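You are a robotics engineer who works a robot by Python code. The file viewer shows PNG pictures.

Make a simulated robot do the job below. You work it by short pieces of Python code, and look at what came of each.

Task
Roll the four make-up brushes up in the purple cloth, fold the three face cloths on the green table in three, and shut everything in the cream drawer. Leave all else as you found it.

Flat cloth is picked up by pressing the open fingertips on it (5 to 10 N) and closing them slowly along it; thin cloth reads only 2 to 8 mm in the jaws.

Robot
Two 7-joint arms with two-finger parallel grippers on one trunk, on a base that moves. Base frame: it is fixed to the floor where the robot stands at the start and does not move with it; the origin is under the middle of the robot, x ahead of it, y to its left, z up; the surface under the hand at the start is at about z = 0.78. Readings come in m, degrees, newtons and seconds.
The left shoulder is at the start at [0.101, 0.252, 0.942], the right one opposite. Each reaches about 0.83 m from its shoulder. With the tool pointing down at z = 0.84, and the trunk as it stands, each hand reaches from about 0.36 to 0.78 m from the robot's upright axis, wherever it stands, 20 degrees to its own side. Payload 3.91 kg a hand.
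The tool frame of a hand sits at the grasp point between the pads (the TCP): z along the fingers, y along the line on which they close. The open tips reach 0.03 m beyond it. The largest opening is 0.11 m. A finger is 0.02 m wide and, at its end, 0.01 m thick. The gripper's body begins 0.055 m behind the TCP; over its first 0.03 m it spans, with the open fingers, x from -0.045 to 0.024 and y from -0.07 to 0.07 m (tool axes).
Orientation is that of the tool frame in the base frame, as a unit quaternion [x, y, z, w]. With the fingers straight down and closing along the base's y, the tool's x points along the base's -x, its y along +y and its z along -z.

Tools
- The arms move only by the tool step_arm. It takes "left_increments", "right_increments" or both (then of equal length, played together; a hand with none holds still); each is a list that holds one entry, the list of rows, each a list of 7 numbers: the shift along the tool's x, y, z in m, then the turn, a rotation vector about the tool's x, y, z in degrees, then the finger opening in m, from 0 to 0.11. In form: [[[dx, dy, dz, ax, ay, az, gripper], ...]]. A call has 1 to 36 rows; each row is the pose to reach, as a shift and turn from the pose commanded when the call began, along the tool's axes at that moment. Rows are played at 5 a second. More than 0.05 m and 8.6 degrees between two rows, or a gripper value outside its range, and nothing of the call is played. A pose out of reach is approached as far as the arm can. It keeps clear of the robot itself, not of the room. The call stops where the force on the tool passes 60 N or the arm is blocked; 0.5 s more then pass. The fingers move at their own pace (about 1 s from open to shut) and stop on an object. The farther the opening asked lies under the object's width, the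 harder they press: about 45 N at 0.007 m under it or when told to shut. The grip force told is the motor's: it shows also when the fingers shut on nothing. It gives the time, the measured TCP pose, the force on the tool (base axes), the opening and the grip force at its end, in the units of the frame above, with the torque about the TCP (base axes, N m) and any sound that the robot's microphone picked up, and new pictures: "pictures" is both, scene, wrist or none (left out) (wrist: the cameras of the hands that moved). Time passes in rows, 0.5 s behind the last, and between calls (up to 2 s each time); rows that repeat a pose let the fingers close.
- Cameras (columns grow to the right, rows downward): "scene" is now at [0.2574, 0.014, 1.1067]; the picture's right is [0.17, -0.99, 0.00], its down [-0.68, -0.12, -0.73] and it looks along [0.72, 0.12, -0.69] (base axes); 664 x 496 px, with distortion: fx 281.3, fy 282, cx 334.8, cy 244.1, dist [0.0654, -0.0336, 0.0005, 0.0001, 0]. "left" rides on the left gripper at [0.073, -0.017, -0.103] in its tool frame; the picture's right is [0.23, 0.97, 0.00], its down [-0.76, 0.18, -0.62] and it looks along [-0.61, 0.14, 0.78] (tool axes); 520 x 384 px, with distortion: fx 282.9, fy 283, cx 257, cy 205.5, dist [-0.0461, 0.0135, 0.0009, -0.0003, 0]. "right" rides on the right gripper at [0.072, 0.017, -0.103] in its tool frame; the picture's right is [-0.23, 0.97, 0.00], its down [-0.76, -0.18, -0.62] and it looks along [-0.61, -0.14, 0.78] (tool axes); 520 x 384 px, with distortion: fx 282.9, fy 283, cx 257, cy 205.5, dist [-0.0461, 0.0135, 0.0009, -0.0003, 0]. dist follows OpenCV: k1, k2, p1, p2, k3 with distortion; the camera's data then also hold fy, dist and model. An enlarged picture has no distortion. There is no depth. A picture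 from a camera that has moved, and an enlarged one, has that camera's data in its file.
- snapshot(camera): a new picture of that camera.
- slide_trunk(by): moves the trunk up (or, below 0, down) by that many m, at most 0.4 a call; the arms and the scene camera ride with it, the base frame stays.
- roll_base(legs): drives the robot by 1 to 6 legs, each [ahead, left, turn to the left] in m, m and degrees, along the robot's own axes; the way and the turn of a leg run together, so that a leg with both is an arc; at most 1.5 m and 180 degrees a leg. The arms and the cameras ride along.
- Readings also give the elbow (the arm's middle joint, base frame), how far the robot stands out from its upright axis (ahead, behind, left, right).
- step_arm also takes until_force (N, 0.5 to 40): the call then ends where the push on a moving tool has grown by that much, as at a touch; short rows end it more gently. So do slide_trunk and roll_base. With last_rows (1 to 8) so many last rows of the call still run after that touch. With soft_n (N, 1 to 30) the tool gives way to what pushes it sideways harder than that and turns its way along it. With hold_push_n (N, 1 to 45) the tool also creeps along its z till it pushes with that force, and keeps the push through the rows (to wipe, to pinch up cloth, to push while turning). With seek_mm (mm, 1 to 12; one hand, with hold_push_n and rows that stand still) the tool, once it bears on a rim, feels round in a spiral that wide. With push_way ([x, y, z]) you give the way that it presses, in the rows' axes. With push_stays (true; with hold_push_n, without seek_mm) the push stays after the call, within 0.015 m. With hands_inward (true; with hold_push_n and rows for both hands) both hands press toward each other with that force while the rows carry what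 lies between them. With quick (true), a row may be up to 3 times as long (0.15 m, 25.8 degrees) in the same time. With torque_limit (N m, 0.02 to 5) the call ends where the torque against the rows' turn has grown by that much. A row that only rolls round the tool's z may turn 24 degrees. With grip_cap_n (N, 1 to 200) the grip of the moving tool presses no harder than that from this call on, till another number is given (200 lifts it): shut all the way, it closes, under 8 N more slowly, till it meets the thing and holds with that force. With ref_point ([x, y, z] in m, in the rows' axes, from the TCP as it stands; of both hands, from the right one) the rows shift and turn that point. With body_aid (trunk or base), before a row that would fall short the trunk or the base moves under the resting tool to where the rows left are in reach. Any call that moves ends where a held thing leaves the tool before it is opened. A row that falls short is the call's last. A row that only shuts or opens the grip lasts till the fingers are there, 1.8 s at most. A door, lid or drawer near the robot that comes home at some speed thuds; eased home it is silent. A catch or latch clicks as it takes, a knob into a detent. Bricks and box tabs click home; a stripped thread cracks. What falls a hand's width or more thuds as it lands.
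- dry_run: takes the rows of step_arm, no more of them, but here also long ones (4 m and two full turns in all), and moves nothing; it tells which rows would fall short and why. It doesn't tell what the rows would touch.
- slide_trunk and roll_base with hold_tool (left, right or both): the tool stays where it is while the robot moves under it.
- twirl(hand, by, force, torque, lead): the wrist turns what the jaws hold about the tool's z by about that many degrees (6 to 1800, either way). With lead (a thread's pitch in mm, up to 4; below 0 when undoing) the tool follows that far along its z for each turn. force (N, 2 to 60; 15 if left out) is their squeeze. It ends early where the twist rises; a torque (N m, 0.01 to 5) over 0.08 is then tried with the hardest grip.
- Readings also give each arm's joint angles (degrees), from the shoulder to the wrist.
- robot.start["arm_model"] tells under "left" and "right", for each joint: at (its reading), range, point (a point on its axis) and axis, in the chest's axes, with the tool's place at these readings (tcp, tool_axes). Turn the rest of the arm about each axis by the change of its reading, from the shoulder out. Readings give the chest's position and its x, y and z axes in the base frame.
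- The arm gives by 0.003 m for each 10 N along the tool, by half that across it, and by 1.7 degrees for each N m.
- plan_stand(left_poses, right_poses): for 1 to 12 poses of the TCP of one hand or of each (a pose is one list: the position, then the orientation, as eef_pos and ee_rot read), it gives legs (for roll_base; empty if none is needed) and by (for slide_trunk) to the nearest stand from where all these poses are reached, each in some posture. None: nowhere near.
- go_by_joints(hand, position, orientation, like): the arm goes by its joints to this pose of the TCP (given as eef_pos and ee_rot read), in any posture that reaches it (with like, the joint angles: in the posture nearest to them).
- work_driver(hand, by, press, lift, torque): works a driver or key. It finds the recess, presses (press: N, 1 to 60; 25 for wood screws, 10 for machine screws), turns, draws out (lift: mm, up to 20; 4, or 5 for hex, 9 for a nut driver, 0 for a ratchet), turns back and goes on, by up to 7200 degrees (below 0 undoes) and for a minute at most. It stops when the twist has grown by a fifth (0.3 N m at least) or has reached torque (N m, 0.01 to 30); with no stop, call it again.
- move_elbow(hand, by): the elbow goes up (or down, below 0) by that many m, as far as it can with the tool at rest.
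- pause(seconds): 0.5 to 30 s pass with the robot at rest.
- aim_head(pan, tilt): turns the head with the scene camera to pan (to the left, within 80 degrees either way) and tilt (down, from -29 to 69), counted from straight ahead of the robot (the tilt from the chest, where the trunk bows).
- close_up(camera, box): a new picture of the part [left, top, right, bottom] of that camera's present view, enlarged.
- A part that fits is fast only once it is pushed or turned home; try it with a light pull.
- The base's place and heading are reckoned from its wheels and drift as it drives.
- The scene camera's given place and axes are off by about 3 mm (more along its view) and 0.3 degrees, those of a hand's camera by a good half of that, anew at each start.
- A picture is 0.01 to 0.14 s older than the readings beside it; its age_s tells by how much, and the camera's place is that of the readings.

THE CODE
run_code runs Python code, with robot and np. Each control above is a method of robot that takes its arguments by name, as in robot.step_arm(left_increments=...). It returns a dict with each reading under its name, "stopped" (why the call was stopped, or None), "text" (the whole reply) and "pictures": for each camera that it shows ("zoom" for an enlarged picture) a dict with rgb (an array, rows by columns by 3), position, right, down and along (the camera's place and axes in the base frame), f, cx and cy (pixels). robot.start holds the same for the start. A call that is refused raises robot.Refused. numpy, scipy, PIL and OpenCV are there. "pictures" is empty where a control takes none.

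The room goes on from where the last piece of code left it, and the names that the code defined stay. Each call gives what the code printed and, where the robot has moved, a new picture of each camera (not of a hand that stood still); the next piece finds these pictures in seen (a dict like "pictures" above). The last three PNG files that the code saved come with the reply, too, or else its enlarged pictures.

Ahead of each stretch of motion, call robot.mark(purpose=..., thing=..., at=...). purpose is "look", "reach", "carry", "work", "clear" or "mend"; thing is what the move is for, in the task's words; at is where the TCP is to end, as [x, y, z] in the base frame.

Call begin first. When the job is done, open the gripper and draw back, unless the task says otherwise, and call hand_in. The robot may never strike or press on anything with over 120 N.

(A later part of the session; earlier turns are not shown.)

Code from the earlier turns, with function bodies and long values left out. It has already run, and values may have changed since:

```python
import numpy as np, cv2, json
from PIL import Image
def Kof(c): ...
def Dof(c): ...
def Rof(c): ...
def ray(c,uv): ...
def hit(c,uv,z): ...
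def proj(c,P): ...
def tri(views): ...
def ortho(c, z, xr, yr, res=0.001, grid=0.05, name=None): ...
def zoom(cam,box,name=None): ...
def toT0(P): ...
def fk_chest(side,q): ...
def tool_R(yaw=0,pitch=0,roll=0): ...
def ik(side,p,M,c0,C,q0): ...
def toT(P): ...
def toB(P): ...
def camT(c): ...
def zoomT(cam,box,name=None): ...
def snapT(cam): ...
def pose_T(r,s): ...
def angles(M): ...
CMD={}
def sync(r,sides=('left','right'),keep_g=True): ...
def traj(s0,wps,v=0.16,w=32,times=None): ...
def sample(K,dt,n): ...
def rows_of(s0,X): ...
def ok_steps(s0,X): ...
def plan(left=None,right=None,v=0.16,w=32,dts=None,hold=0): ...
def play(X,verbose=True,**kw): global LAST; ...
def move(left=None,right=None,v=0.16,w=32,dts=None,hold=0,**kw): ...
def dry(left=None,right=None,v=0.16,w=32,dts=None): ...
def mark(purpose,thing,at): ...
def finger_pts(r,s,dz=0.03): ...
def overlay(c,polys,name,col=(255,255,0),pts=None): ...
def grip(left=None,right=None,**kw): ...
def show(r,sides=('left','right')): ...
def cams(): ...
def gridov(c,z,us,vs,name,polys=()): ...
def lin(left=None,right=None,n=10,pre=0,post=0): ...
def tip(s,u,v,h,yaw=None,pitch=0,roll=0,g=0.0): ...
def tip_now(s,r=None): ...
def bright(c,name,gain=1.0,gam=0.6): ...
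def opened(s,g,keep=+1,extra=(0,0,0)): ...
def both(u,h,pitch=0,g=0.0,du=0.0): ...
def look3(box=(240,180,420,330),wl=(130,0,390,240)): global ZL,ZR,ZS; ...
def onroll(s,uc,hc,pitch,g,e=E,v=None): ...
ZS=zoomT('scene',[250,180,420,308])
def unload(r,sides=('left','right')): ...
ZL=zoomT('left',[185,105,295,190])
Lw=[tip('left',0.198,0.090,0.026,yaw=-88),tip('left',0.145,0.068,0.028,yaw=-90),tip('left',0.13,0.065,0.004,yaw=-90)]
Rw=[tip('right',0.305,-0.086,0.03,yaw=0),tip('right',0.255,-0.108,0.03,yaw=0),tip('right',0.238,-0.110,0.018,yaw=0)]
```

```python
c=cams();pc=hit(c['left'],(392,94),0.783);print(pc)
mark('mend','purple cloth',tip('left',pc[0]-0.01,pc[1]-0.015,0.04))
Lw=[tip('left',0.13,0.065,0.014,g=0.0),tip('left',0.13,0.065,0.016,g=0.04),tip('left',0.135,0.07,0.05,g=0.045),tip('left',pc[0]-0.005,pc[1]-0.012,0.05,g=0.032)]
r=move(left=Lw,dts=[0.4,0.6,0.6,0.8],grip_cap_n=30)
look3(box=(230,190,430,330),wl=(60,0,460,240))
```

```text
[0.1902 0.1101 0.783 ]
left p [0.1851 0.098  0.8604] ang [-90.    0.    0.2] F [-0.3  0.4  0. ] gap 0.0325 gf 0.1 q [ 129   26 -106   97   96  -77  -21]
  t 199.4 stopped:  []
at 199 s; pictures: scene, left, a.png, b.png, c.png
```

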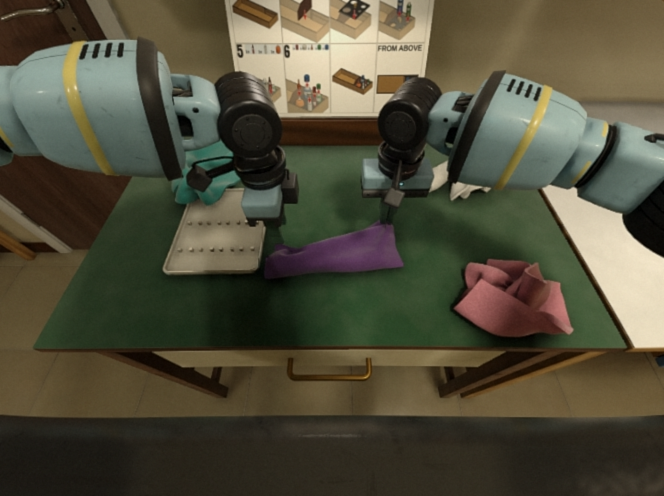

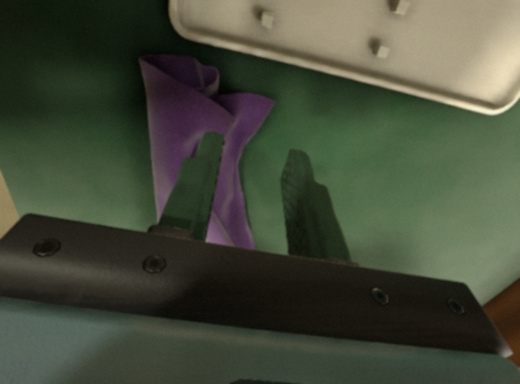

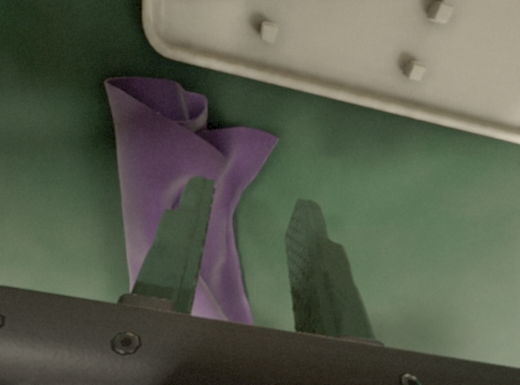

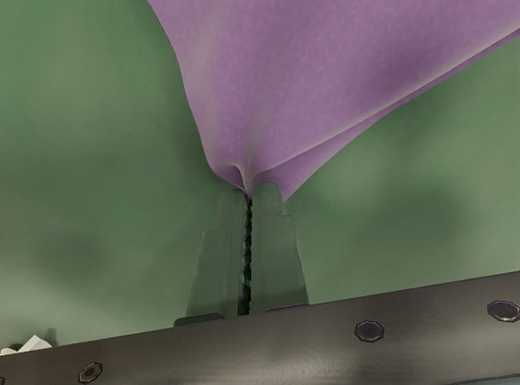

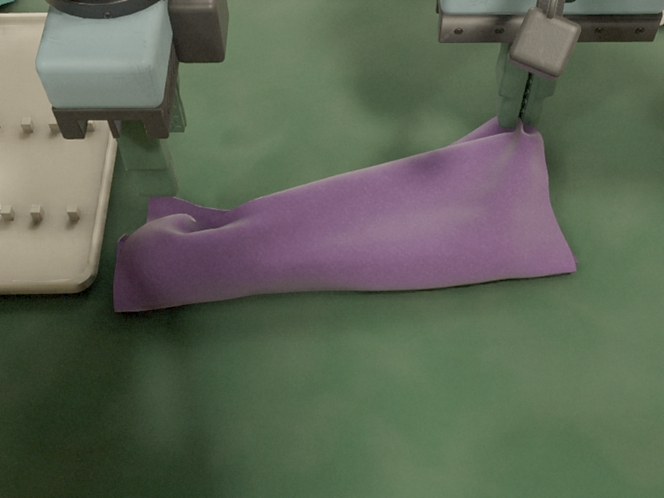

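```python
Zl=zoomT('left',[125,45,315,190]);bright(Zl,'a.png',1.2,0.55)
Zs=zoomT('scene',[258,235,318,285]);bright(Zs,'b.png',1.2,0.55)
print(tri([(ZS,(149,199)),(ZL,(279,139))]), hit(ZL,(279,139),0.782))
b=ortho(Zl,0.783,(0.10,0.22),(0.0,0.16),0.00025,grid=0.01);Image.fromarray((np.clip((b/255.)**0.6,0,1)*255).astype(np.uint8)).save('c.png')
```

```text
(array([0.1946, 0.113 , 0.7791]), array([0.0007, 0.0007])) [0.1937 0.1144 0.782 ]
at 199 s; pictures: a.png, b.png, c.png
```

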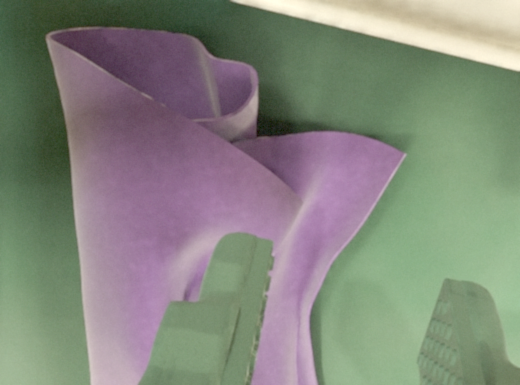

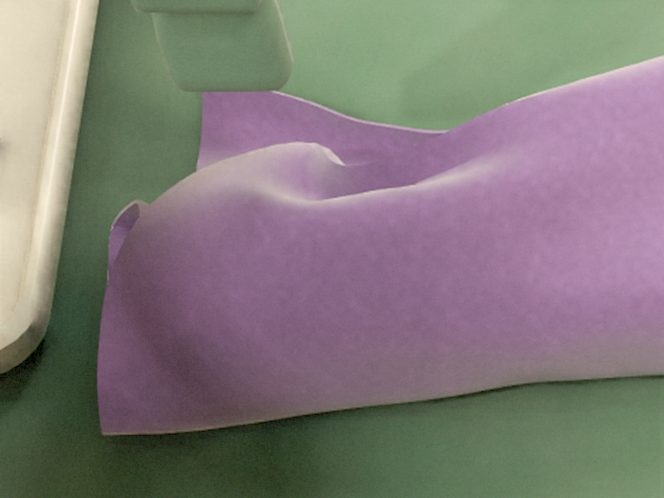

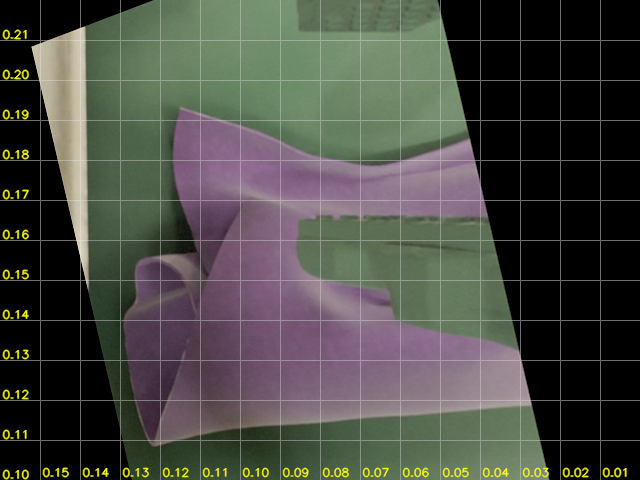

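```python
r=move(left=[tip('left',0.188,0.106,0.022,yaw=-45,g=0.028),tip('left',0.187,0.1065,0.0012,yaw=-37,g=0.028)],dts=[1.2,0.7])
r=play(lin(left=tip('left',0.183,0.101,0.0012,yaw=-37,g=0.0),n=6,pre=3,post=2),hold_push_n=6)
unload(r,('left',))
if r['left_finger_gap']>0.0008:
    mark('mend','purple cloth',tip('left',0.235,0.105,0.018,yaw=-37))
    r=move(left=[tip('left',0.20,0.103,0.012,yaw=-37),tip('left',0.232,0.108,0.018,yaw=-37)],right=[tip('right',0.24,-0.110,0.018,yaw=0),tip('right',0.245,-0.110,0.018,yaw=0)],dts=[0.7,1.0])
look3(box=(230,190,430,330),wl=(60,0,460,240))
```

```text
left p [0.1866 0.1062 0.8121] ang [-37.1   0.2   0.1] F [-0.4  0.3  0.5] gap 0.0295 gf 0.0 q [ 126   26 -110   96   92  -72   32]
  t 202.2 stopped:  []
left p [0.1834 0.1012 0.8109] ang [-36.6  -0.2   0.1] F [-0.4  0.5  4.3] gap 0.0016 gf 27.6 q [ 125   26 -110   96   92  -72   33]
  t 204.7 stopped:  []
left p [0.2314 0.1076 0.8286] ang [-36.7  -0.2   0.1] F [-0.1  0.4 -0.1] gap 0.0016 gf 27.5 q [ 125   24 -107   85   95  -75   24]
right p [ 0.2449 -0.1106  0.833 ] ang [ 0.3  0.1 -0. ] F [-0.1  0.1 -0.1] gap 0.002 gf 27.3 q [114  22 -88  80  83 -88  58]
  t 207.2 stopped:  []
at 207 s; pictures: scene, right, left, a.png, b.png, c.png
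```

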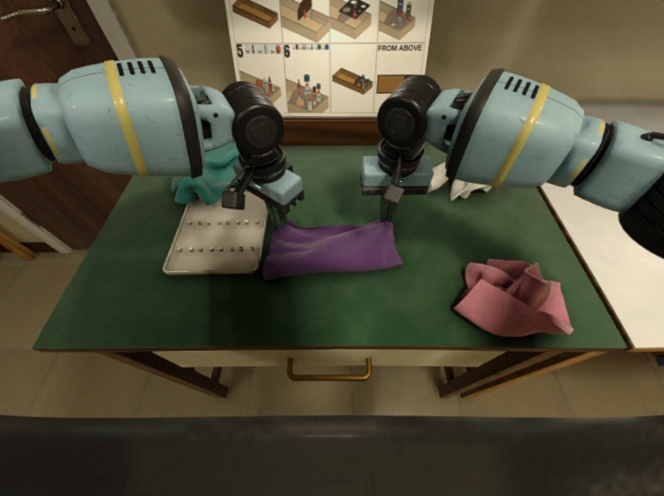

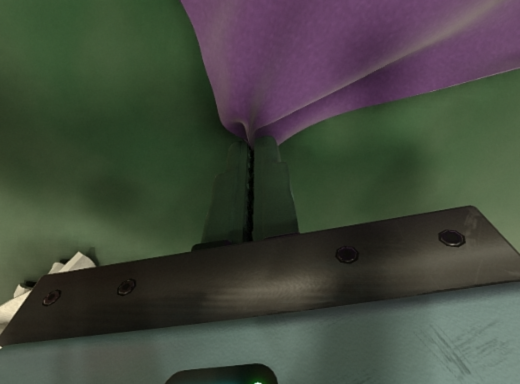

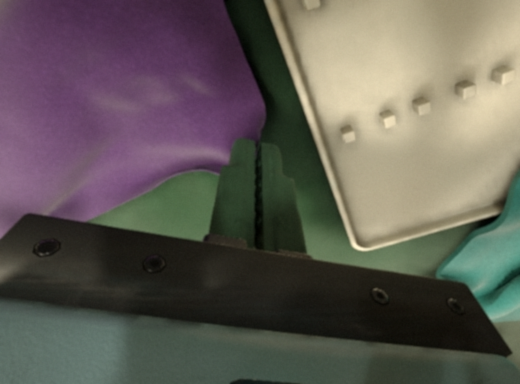

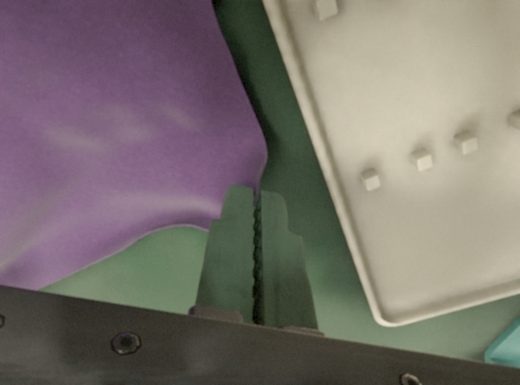

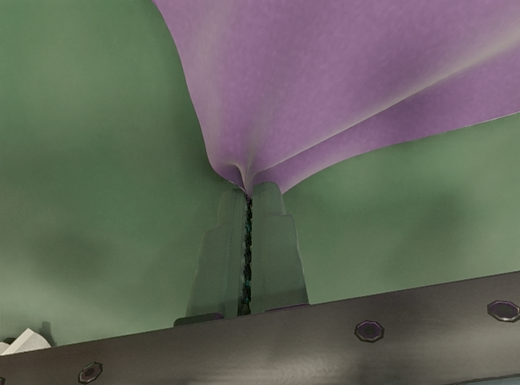

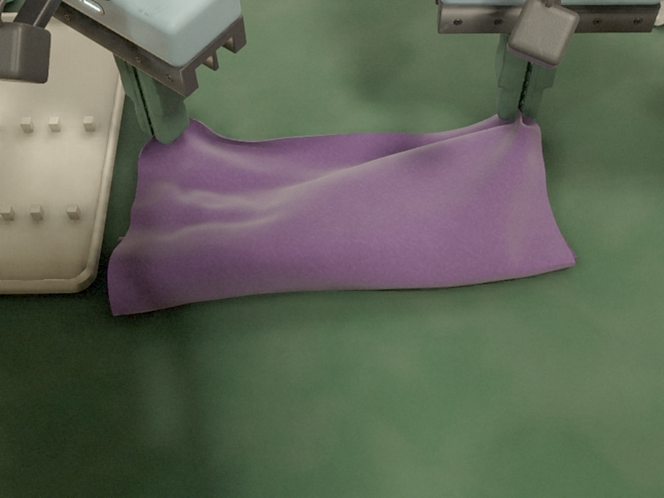

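```python
mark('mend','purple cloth',tip('left',0.265,0.112,0.014,yaw=-37))
r=move(left=[tip('left',0.266,0.112,0.014,yaw=-37)],right=[tip('right',0.258,-0.112,0.014,yaw=0)],dts=[1.4])
look3(box=(230,180,430,320),wl=(0,0,400,240))
b=ortho(ZS,0.788,(0.08,0.30),(-0.16,0.16),0.0004,grid=0.02);Image.fromarray((np.clip((b/255.)**0.6,0,1)*255).astype(np.uint8)).save('a.png')
```

```text
left p [0.2653 0.1122 0.8244] ang [-36.7  -0.2   0.1] F [-0.4  0.2  0.1] gap 0.0016 gf 27.7 q [ 124   20 -107   75   97  -76   17]
right p [ 0.2576 -0.112   0.8285] ang [ 0.4  0.1 -0. ] F [ 0.   0.2 -0.2] gap 0.002 gf 27.5 q [113  21 -88  77  83 -87  55]
  t 209.0 stopped:  []
at 209 s; pictures: scene, right, left, b.png, c.png, a.png
```

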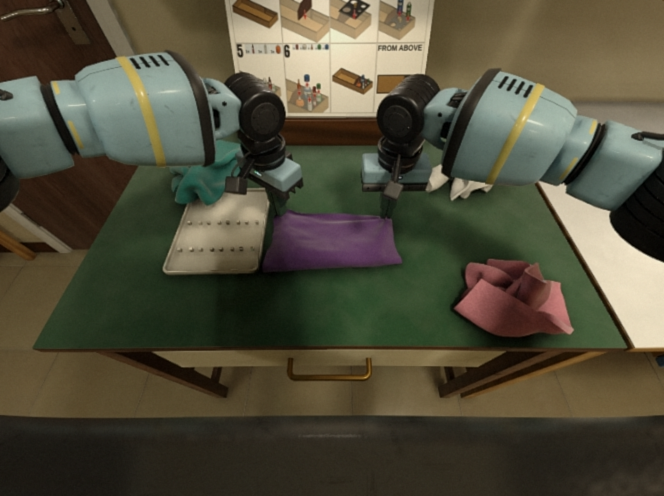

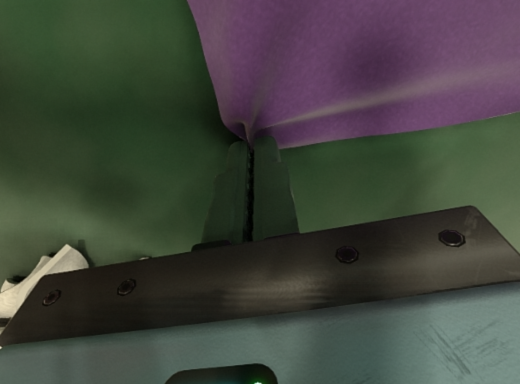

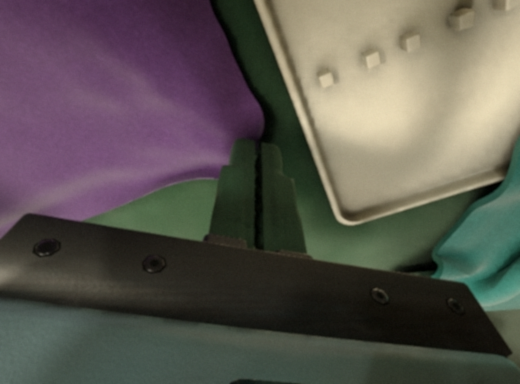

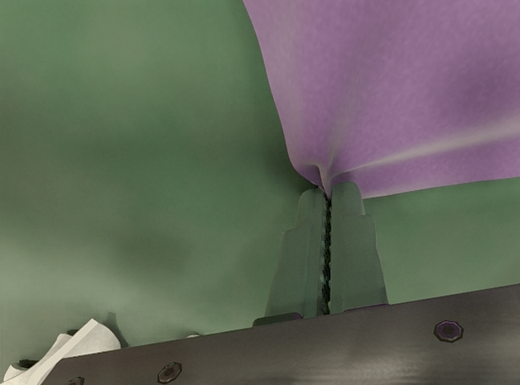

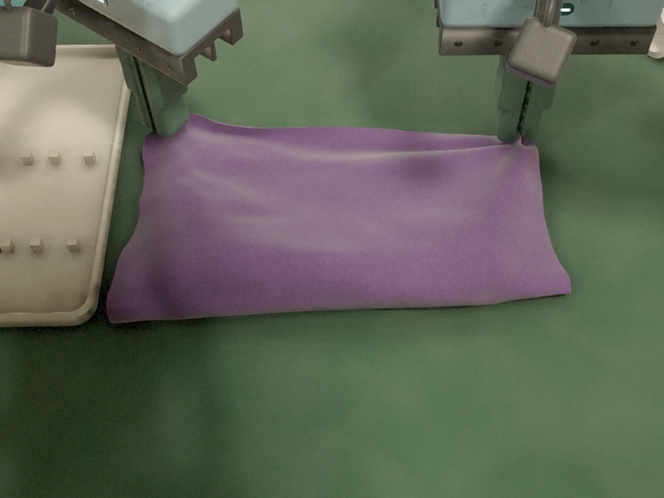

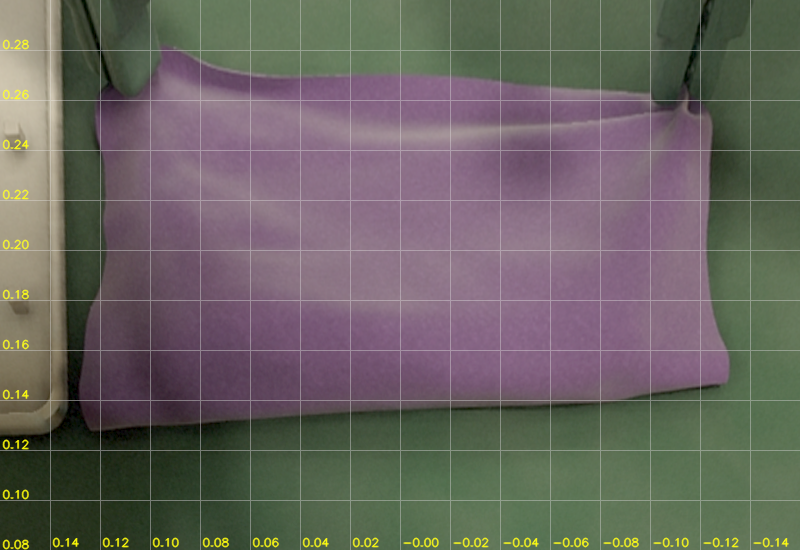

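```python
mark('mend','purple cloth',tip('left',0.28,0.082,0.008,yaw=-37))
r=move(left=[tip('left',0.281,0.084,0.009,yaw=-37)],right=[tip('right',0.276,-0.144,0.009,yaw=0)],dts=[1.5])
look3(box=(240,180,440,320),wl=(0,0,400,240))
b=ortho(ZS,0.788,(0.08,0.32),(-0.18,0.16),0.0004,grid=0.02);Image.fromarray((np.clip((b/255.)**0.6,0,1)*255).astype(np.uint8)).save('a.png')
```

```text
left p [0.2802 0.0842 0.8188] ang [-36.7  -0.2   0.1] F [ 0.  -0.4  0.2] gap 0.0016 gf 27.1 q [ 122   14 -106   67   97  -76   15]
right p [ 0.2757 -0.1445  0.8238] ang [0.3 0.1 0.1] F [ 0.   1.1 -0.2] gap 0.002 gf 28.3 q [113  23 -88  73  83 -87  50]
  t 211.0 stopped:  []
at 211 s; pictures: scene, right, left, b.png, c.png, a.png
```

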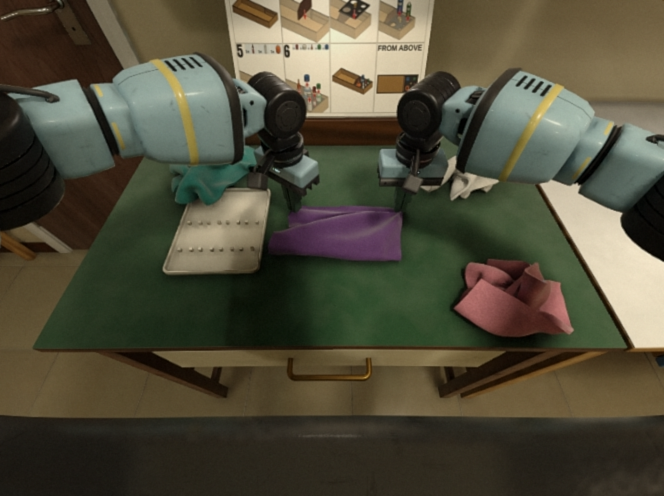

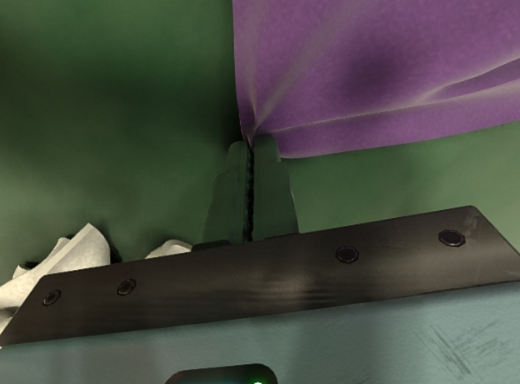

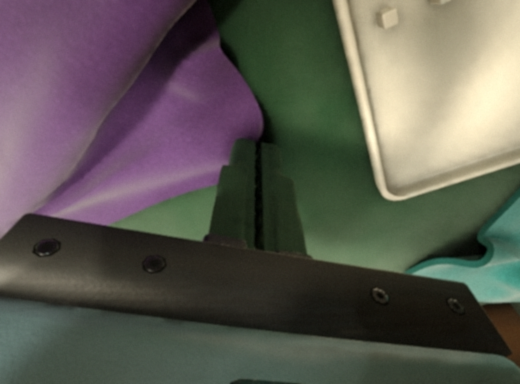

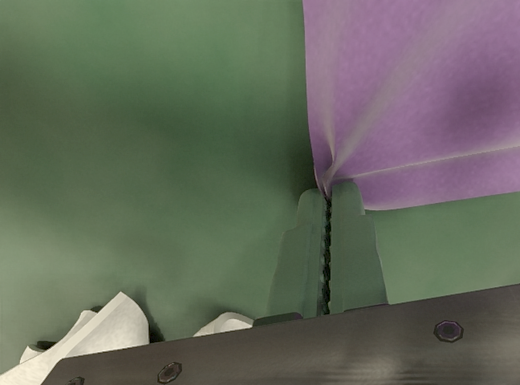

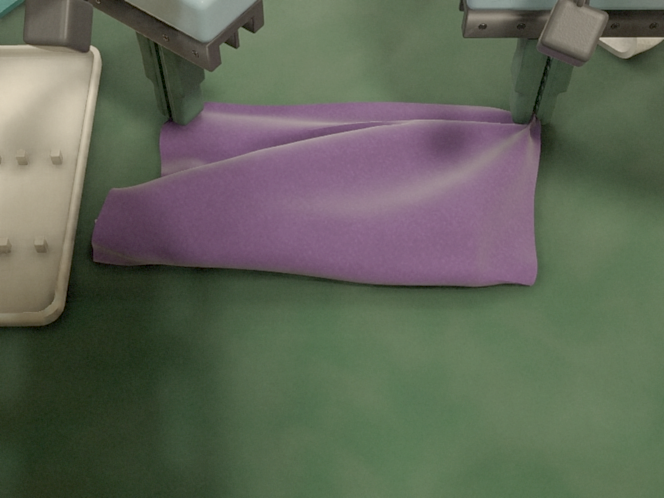

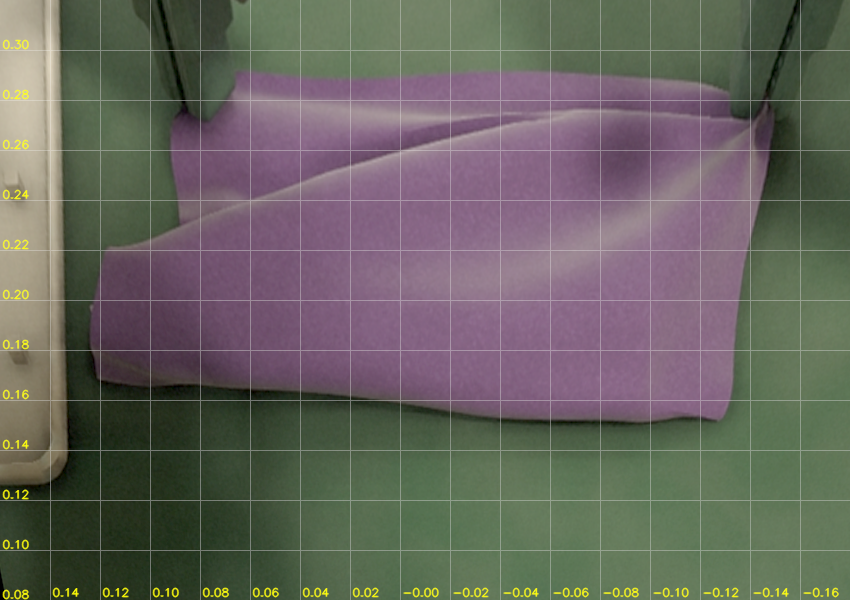

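```python
mark('mend','purple cloth',tip('left',0.318,0.112,0.008,yaw=-37))
r=move(left=[tip('left',0.318,0.113,0.009,yaw=-37)],right=[tip('right',0.300,-0.114,0.009,yaw=0)],dts=[1.6])
look3(box=(240,170,440,310),wl=(0,0,400,240))
b=ortho(ZS,0.788,(0.10,0.35),(-0.18,0.16),0.0004,grid=0.02);Image.fromarray((np.clip((b/255.)**0.6,0,1)*255).astype(np.uint8)).save('a.png')
```

```text
left p [0.3176 0.1132 0.8194] ang [-36.7  -0.2   0.1] F [-0.2 -0.5  0.2] gap 0.0016 gf 27.5 q [ 120   13 -104   55   98  -78    5]
right p [ 0.2994 -0.1148  0.8237] ang [0.3 0.1 0.1] F [ 0.1  0.7 -0.3] gap 0.002 gf 27.7 q [113  15 -87  62  83 -87  46]
  t 213.0 stopped:  []
at 213 s; pictures: scene, right, left, b.png, c.png, a.png
```

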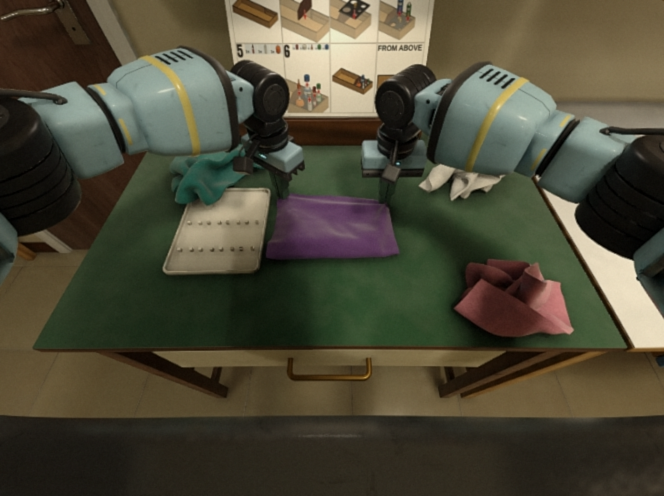

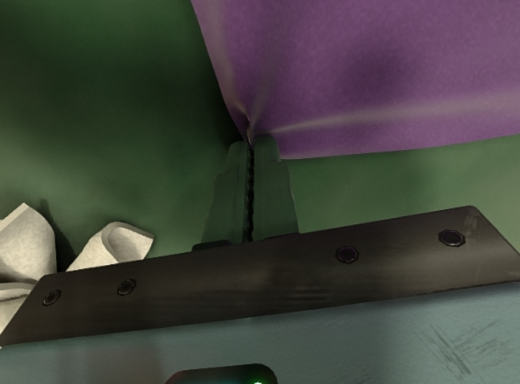

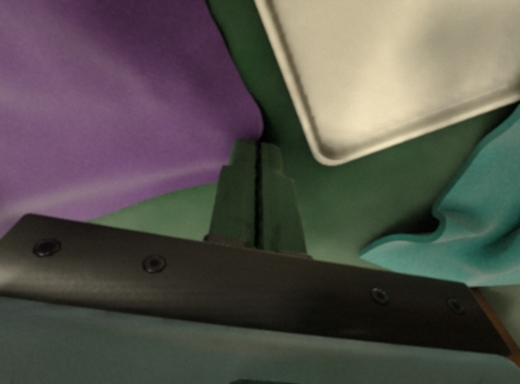

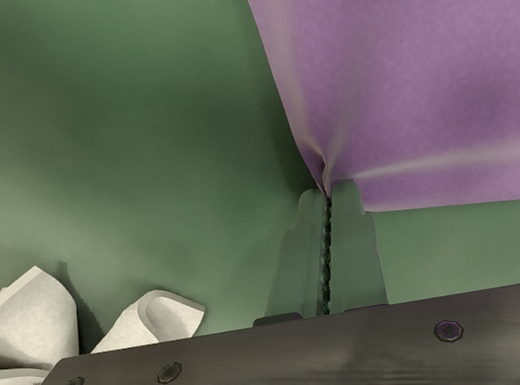

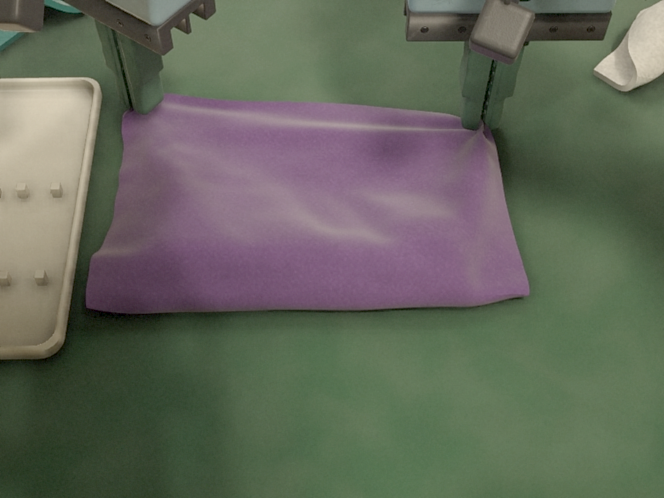

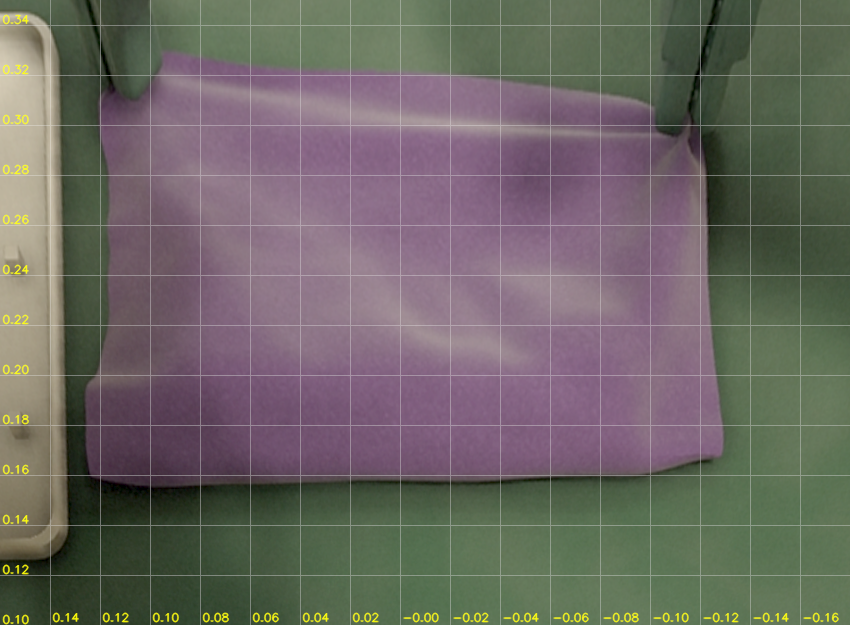

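```python
r=move(left=[tip('left',0.331,0.114,0.008,yaw=-37,pitch=3)],right=[tip('right',0.303,-0.114,0.008,yaw=0)],dts=[0.7])
mark('clear','purple cloth',tip('left',0.33,0.114,0.04))
r=grip(left=0.022,right=0.022)
mark('reach','brushes in the purple cloth',tip('left',0.2,0.115,0.045))
Lw=[tip('left',0.331,0.114,0.04,yaw=-40,pitch=3,g=0.024),tip('left',0.26,0.12,0.055,yaw=-68,g=0.04),tip('left',0.20,0.118,0.04,yaw=-90,g=0.045)]
Rw=[tip('right',0.303,-0.114,0.04,yaw=3,g=0.024),tip('right',0.25,-0.122,0.055,yaw=48,g=0.04),tip('right',0.20,-0.12,0.04,yaw=90,g=0.045)]
r=move(left=Lw,right=Rw,dts=[0.6,1.2,1.3])
look3(box=(240,170,440,310),wl=(130,30,390,230))
Zl=snapT('left');Zr=snapT('right')
a=ortho(Zl,0.785,(0.12,0.36),(0.0,0.18),0.0004,grid=0.02);b=ortho(Zr,0.789,(0.12,0.36),(-0.18,0.0),0.0004,grid=0.02)
Image.fromarray((np.clip((np.hstack([a,b])/255.)**0.6,0,1)*255).astype(np.uint8)).save('c.png')
```

```text
left p [0.3284 0.1138 0.8188] ang [-36.8   3.2  -0. ] F [-0.8 -0.9 -0.2] gap 0.0016 gf 27.4 q [ 121   13 -106   55   97  -74    5]
right p [ 0.303  -0.1145  0.8228] ang [0.3 0.1 0.1] F [ 0.3  1.4 -0.2] gap 0.002 gf 28.0 q [113  14 -87  60  83 -86  45]
  t 214.3 stopped:  []
left p [0.3288 0.1145 0.8183] ang [-36.8   3.1  -0.1] F [-0.3  0.3 -0.1] gap 0.0216 gf 0.0 q [ 121   13 -106   55   97  -74    5]
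right p [ 0.3029 -0.1156  0.8227] ang [0.3 0.1 0.1] F [ 0.2  0.4 -0.3] gap 0.0218 gf 0.0 q [113  15 -87  60  83 -86  45]
  t 215.2 stopped:  []
left p [0.1994 0.1187 0.8503] ang [-90.2  -0.   -0.2] F [-0.3  0.5 -0.2] gap 0.0436 gf 0.1 q [ 127   29 -105   95   94  -77  -24]
right p [ 0.1993 -0.1211  0.8548] ang [89.8  0.2  0.1] F [ 0.1  0.5 -0.1] gap 0.0439 gf 0.0 q [116  28 -89  94  85 -88 -24]
  t 219.1 stopped:  []
at 219 s; pictures: scene, right, left, a.png, b.png, c.png
```

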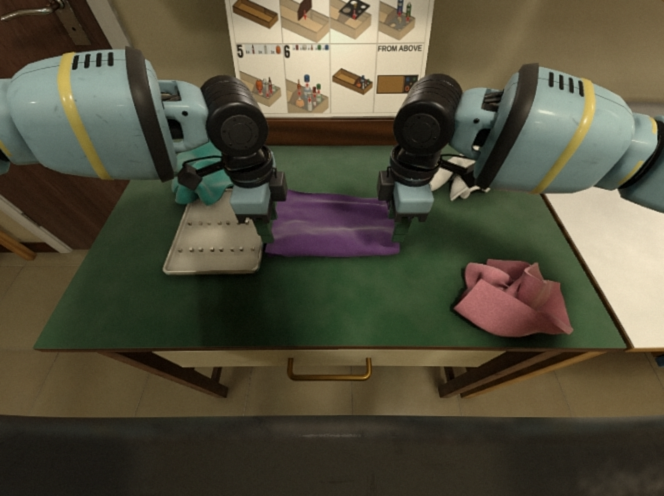

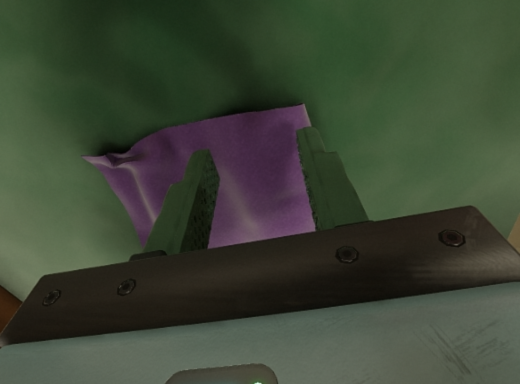

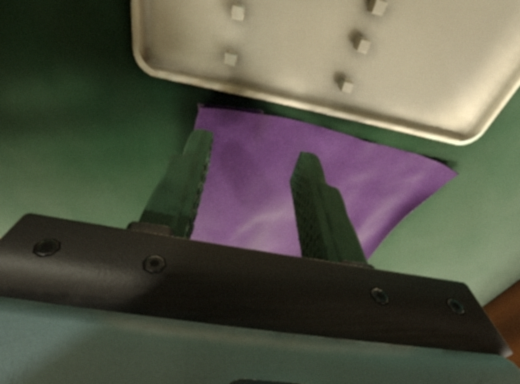

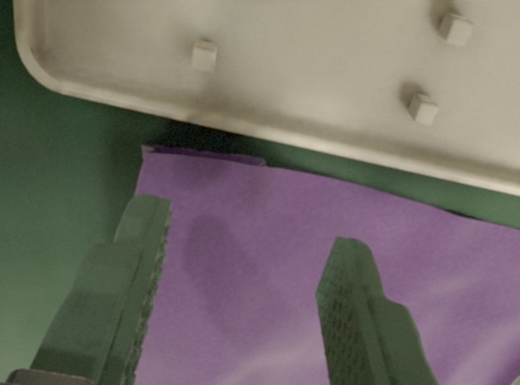

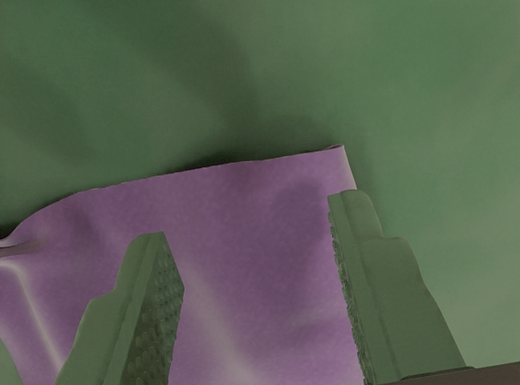

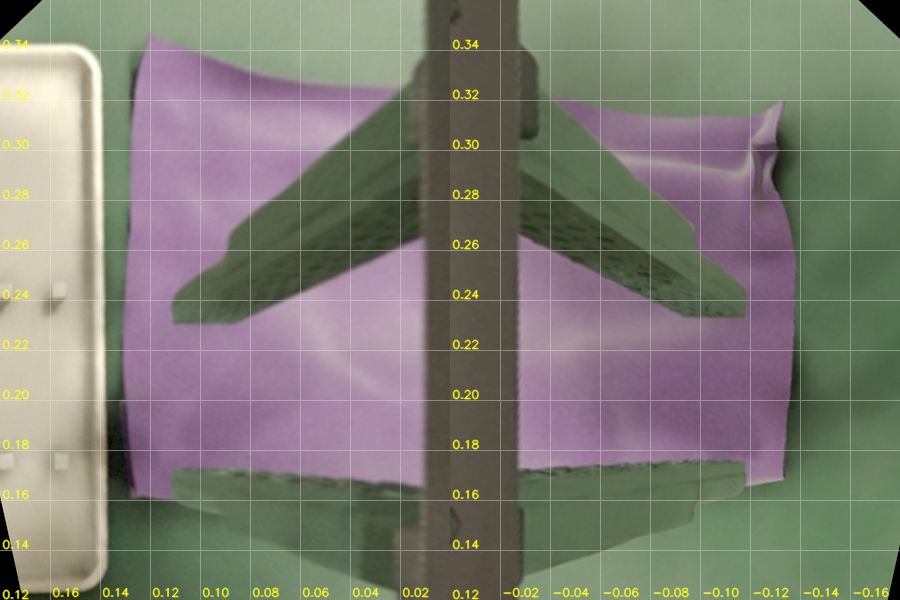

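```python
mark('work','brushes in the purple cloth',tip('left',0.186,0.114,0.0))
r=move(left=[tip('left',0.197,0.114,0.018,g=0.027),tip('left',0.197,0.114,0.004,g=0.027)],right=[tip('right',0.210,-0.119,0.018,g=0.033),tip('right',0.210,-0.119,0.004,g=0.033)],dts=[0.7,0.6])
r=play(lin(left=tip('left',0.187,0.114,0.004,g=0.0),right=tip('right',0.197,-0.119,0.004,g=0.0),n=7,pre=5,post=2),hold_push_n=6)
unload(r)
look3(box=(240,170,440,310),wl=(130,30,390,230))
```

```text
left p [0.1964 0.1144 0.8145] ang [-90.2  -0.   -0.2] F [-0.3  0.5  0.5] gap 0.0267 gf 0.0 q [ 123   28 -106   94   91  -74  -24]
right p [ 0.2096 -0.12    0.8183] ang [90.1  0.2  0.1] F [ 0.1  0.2 -0.2] gap 0.0329 gf 0.1 q [112  27 -91  91  82 -86 -26]
  t 221.0 stopped:  []
left p [0.1879 0.1133 0.8111] ang [-90.    0.1  -0.2] F [ 2.1 -0.3  5.6] gap 0.002 gf 29.7 q [ 123   28 -106   97   90  -74  -22]
right p [ 0.1974 -0.119   0.815 ] ang [89.9  0.4  0. ] F [3.  1.2 5.5] gap 0.0032 gf 27.8 q [112  28 -90  94  81 -86 -24]
  t 224.1 stopped:  []
at 224 s; pictures: scene, right, left, a.png, b.png, c.png
```

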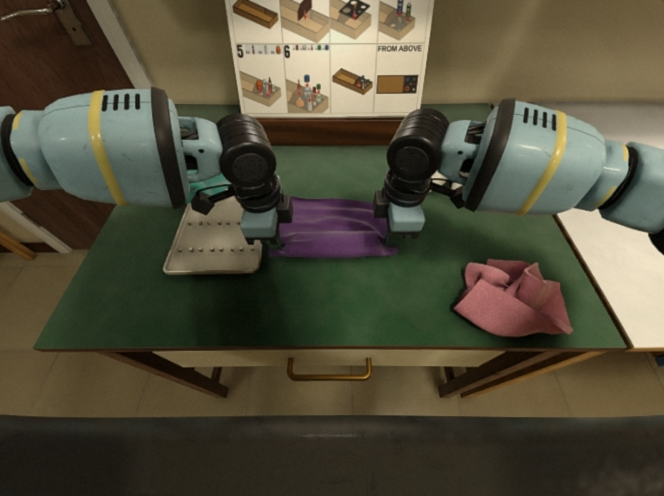

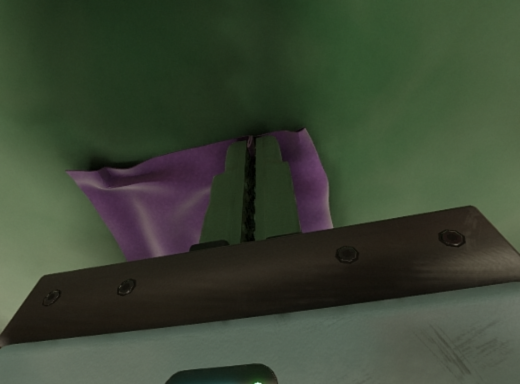

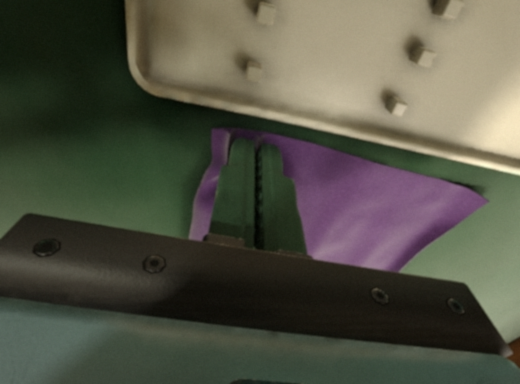

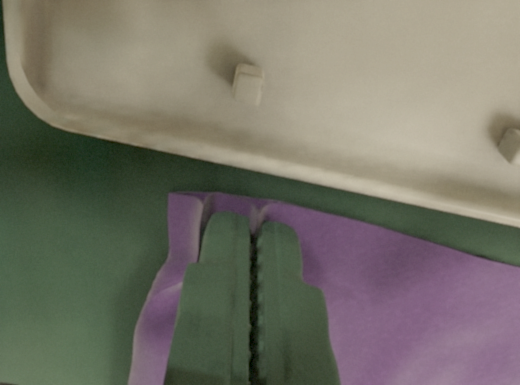

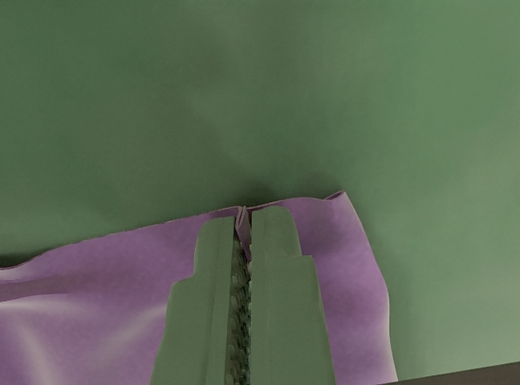

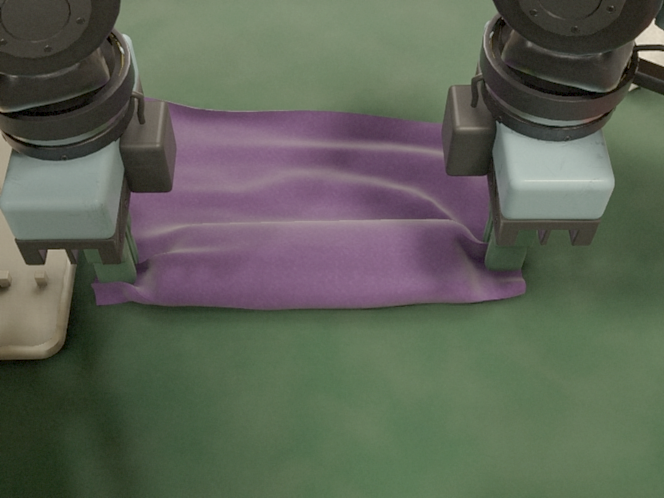

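```python
bright(zoomT('left',[205,112,305,187]),'a.png',1.3,0.5);bright(zoomT('right',[215,112,315,187]),'b.png',1.3,0.5)
```

```text
at 224 s; pictures: a.png, b.png
```

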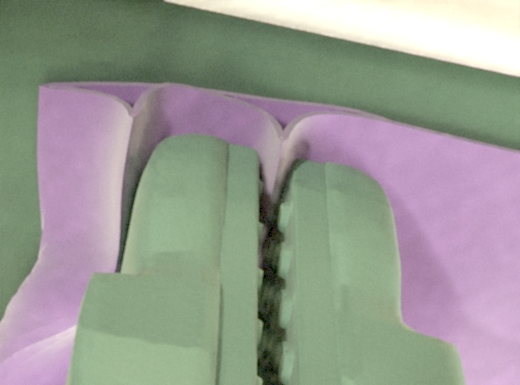

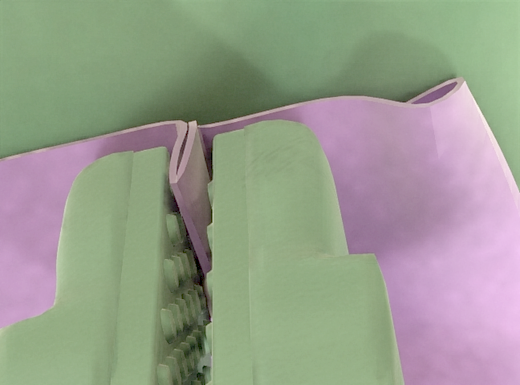

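```python
mark('mend','purple cloth',tip('left',0.2,0.114,0.0))
a=CMD['left'].copy();a[0]=0.200;a[6]=0.027;a[2]+=0.0012
b=CMD['right'].copy();b[0]=0.212;b[6]=0.033;b[2]+=0.0012
r=play(lin(left=a,right=b,n=5))
VL,VR=0.050,-0.064
mark('reach','brushes in the purple cloth',tip('left',0.19,VL,0.04))
Lw=[tip('left',0.20,0.113,0.035,g=0.03),tip('left',0.193,0.075,0.048,g=0.07),tip('left',0.191,VL,0.04,g=0.078)]
Rw=[tip('right',0.212,-0.118,0.035,g=0.036),tip('right',0.198,-0.085,0.048,g=0.07),tip('right',0.194,VR,0.04,g=0.078)]
r=move(left=Lw,right=Rw,dts=[0.6,0.6,0.6])
look3(box=(240,170,440,310),wl=(130,30,390,230))
Zl=snapT('left');Zr=snapT('right')
a=ortho(Zl,0.79,(0.12,0.36),(-0.04,0.14),0.0004,grid=0.02);b=ortho(Zr,0.794,(0.12,0.36),(-0.15,0.03),0.0004,grid=0.02)
Image.fromarray((np.clip((np.hstack([a,b])/255.)**0.6,0,1)*255).astype(np.uint8)).save('b.png')
```

```text
left p [0.1978 0.1145 0.8109] ang [-90.2  -0.   -0.2] F [-0.9 -0.   2.5] gap 0.0269 gf 0.5 q [ 123   28 -106   94   90  -74  -24]
right p [ 0.2109 -0.1196  0.8146] ang [90.2 -0.1  0.2] F [-1.9 -0.2  4.6] gap 0.0328 gf 0.1 q [112  26 -90  90  82 -86 -27]
  t 225.5 stopped:  []
left p [0.1905 0.0508 0.8505] ang [-90.2   0.1  -0.2] F [-0.1  0.4 -0.2] gap 0.077 gf 0.1 q [ 125   19 -103   92   94  -78  -18]
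right p [ 0.1939 -0.0645  0.8547] ang [90.2 -0.1  0.1] F [ 0.1  0.2 -0.3] gap 0.0767 gf 0.0 q [115  20 -88  90  84 -90 -20]
  t 227.8 stopped:  []
at 228 s; pictures: scene, right, left, a.png, c.png, b.png
```

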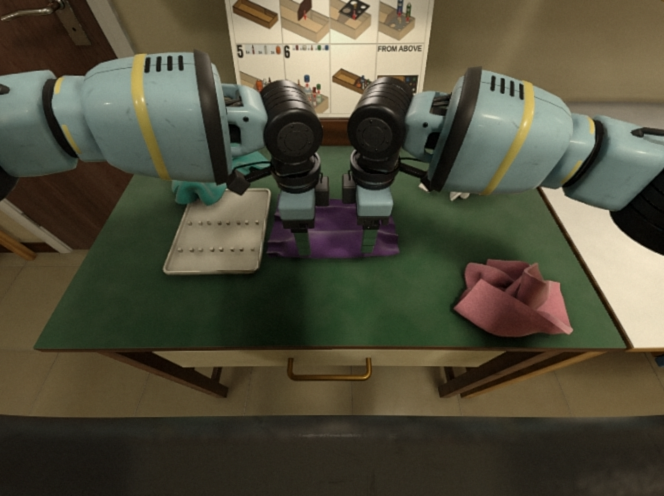

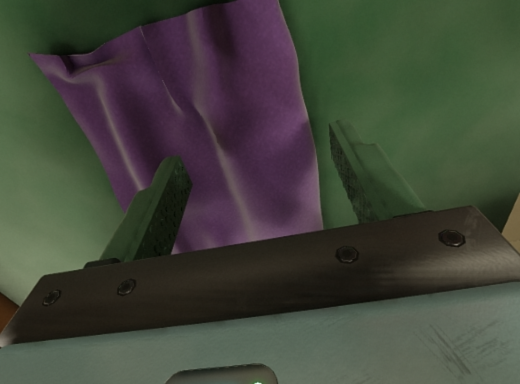

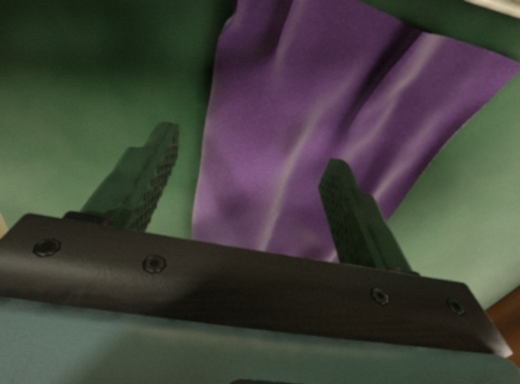

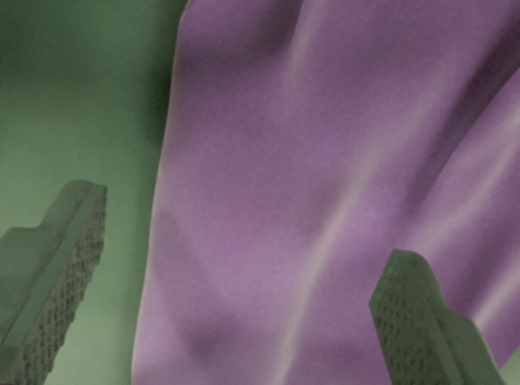

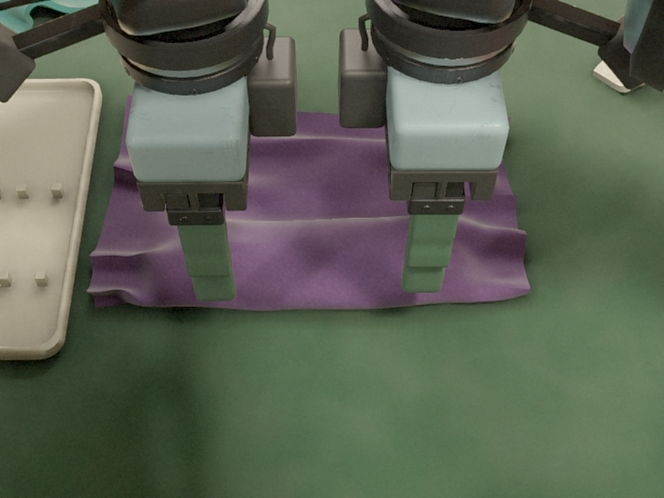

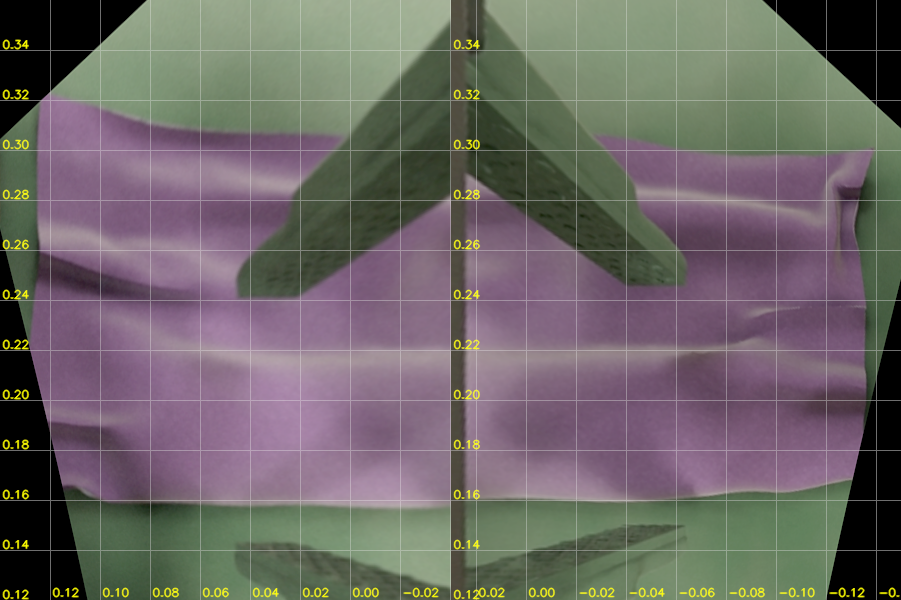

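```python
mark('work','brushes in the purple cloth',tip('left',0.191,VL,0.001))
r=move(left=[tip('left',0.191,VL,0.0012,g=0.076)],right=[tip('right',0.193,VR,0.0012,g=0.076)],dts=[1.0])
r=play(lin(left=tip('left',0.191,VL,0.0012,g=0.0),right=tip('right',0.192,VR,0.0012,g=0.0),n=10,post=6),grip_cap_n=20)
look3(box=(240,170,440,310),wl=(130,0,390,230))
```

```text
left p [0.1902 0.0506 0.8116] ang [-90.2   0.2  -0.1] F [0.1 0.2 0.3] gap 0.077 gf 0.1 q [ 122   19 -105   90   90  -76  -18]
right p [ 0.1928 -0.0639  0.8157] ang [90.2 -0.1  0.1] F [0.3 0.1 0. ] gap 0.0767 gf 0.0 q [112  20 -91  90  82 -86 -20]
  t 229.1 stopped:  []
!! off left [-0.001   0.0001  0.003 ]
left p [0.19   0.0501 0.8152] ang [-89.7   0.1   0.1] F [1.2 0.7 6.1] gap 0.0152 gf 16.6 q [ 122   18 -104   90   91  -76  -18]
right p [ 0.1912 -0.0643  0.8176] ang [90.3  0.1  0.1] F [-2.5 -0.4  3.6] gap 0.0155 gf 17.9 q [112  20 -90  90  82 -86 -20]
  t 235.3 stopped:  []
at 235 s; pictures: scene, right, left, a.png, b.png, c.png
```

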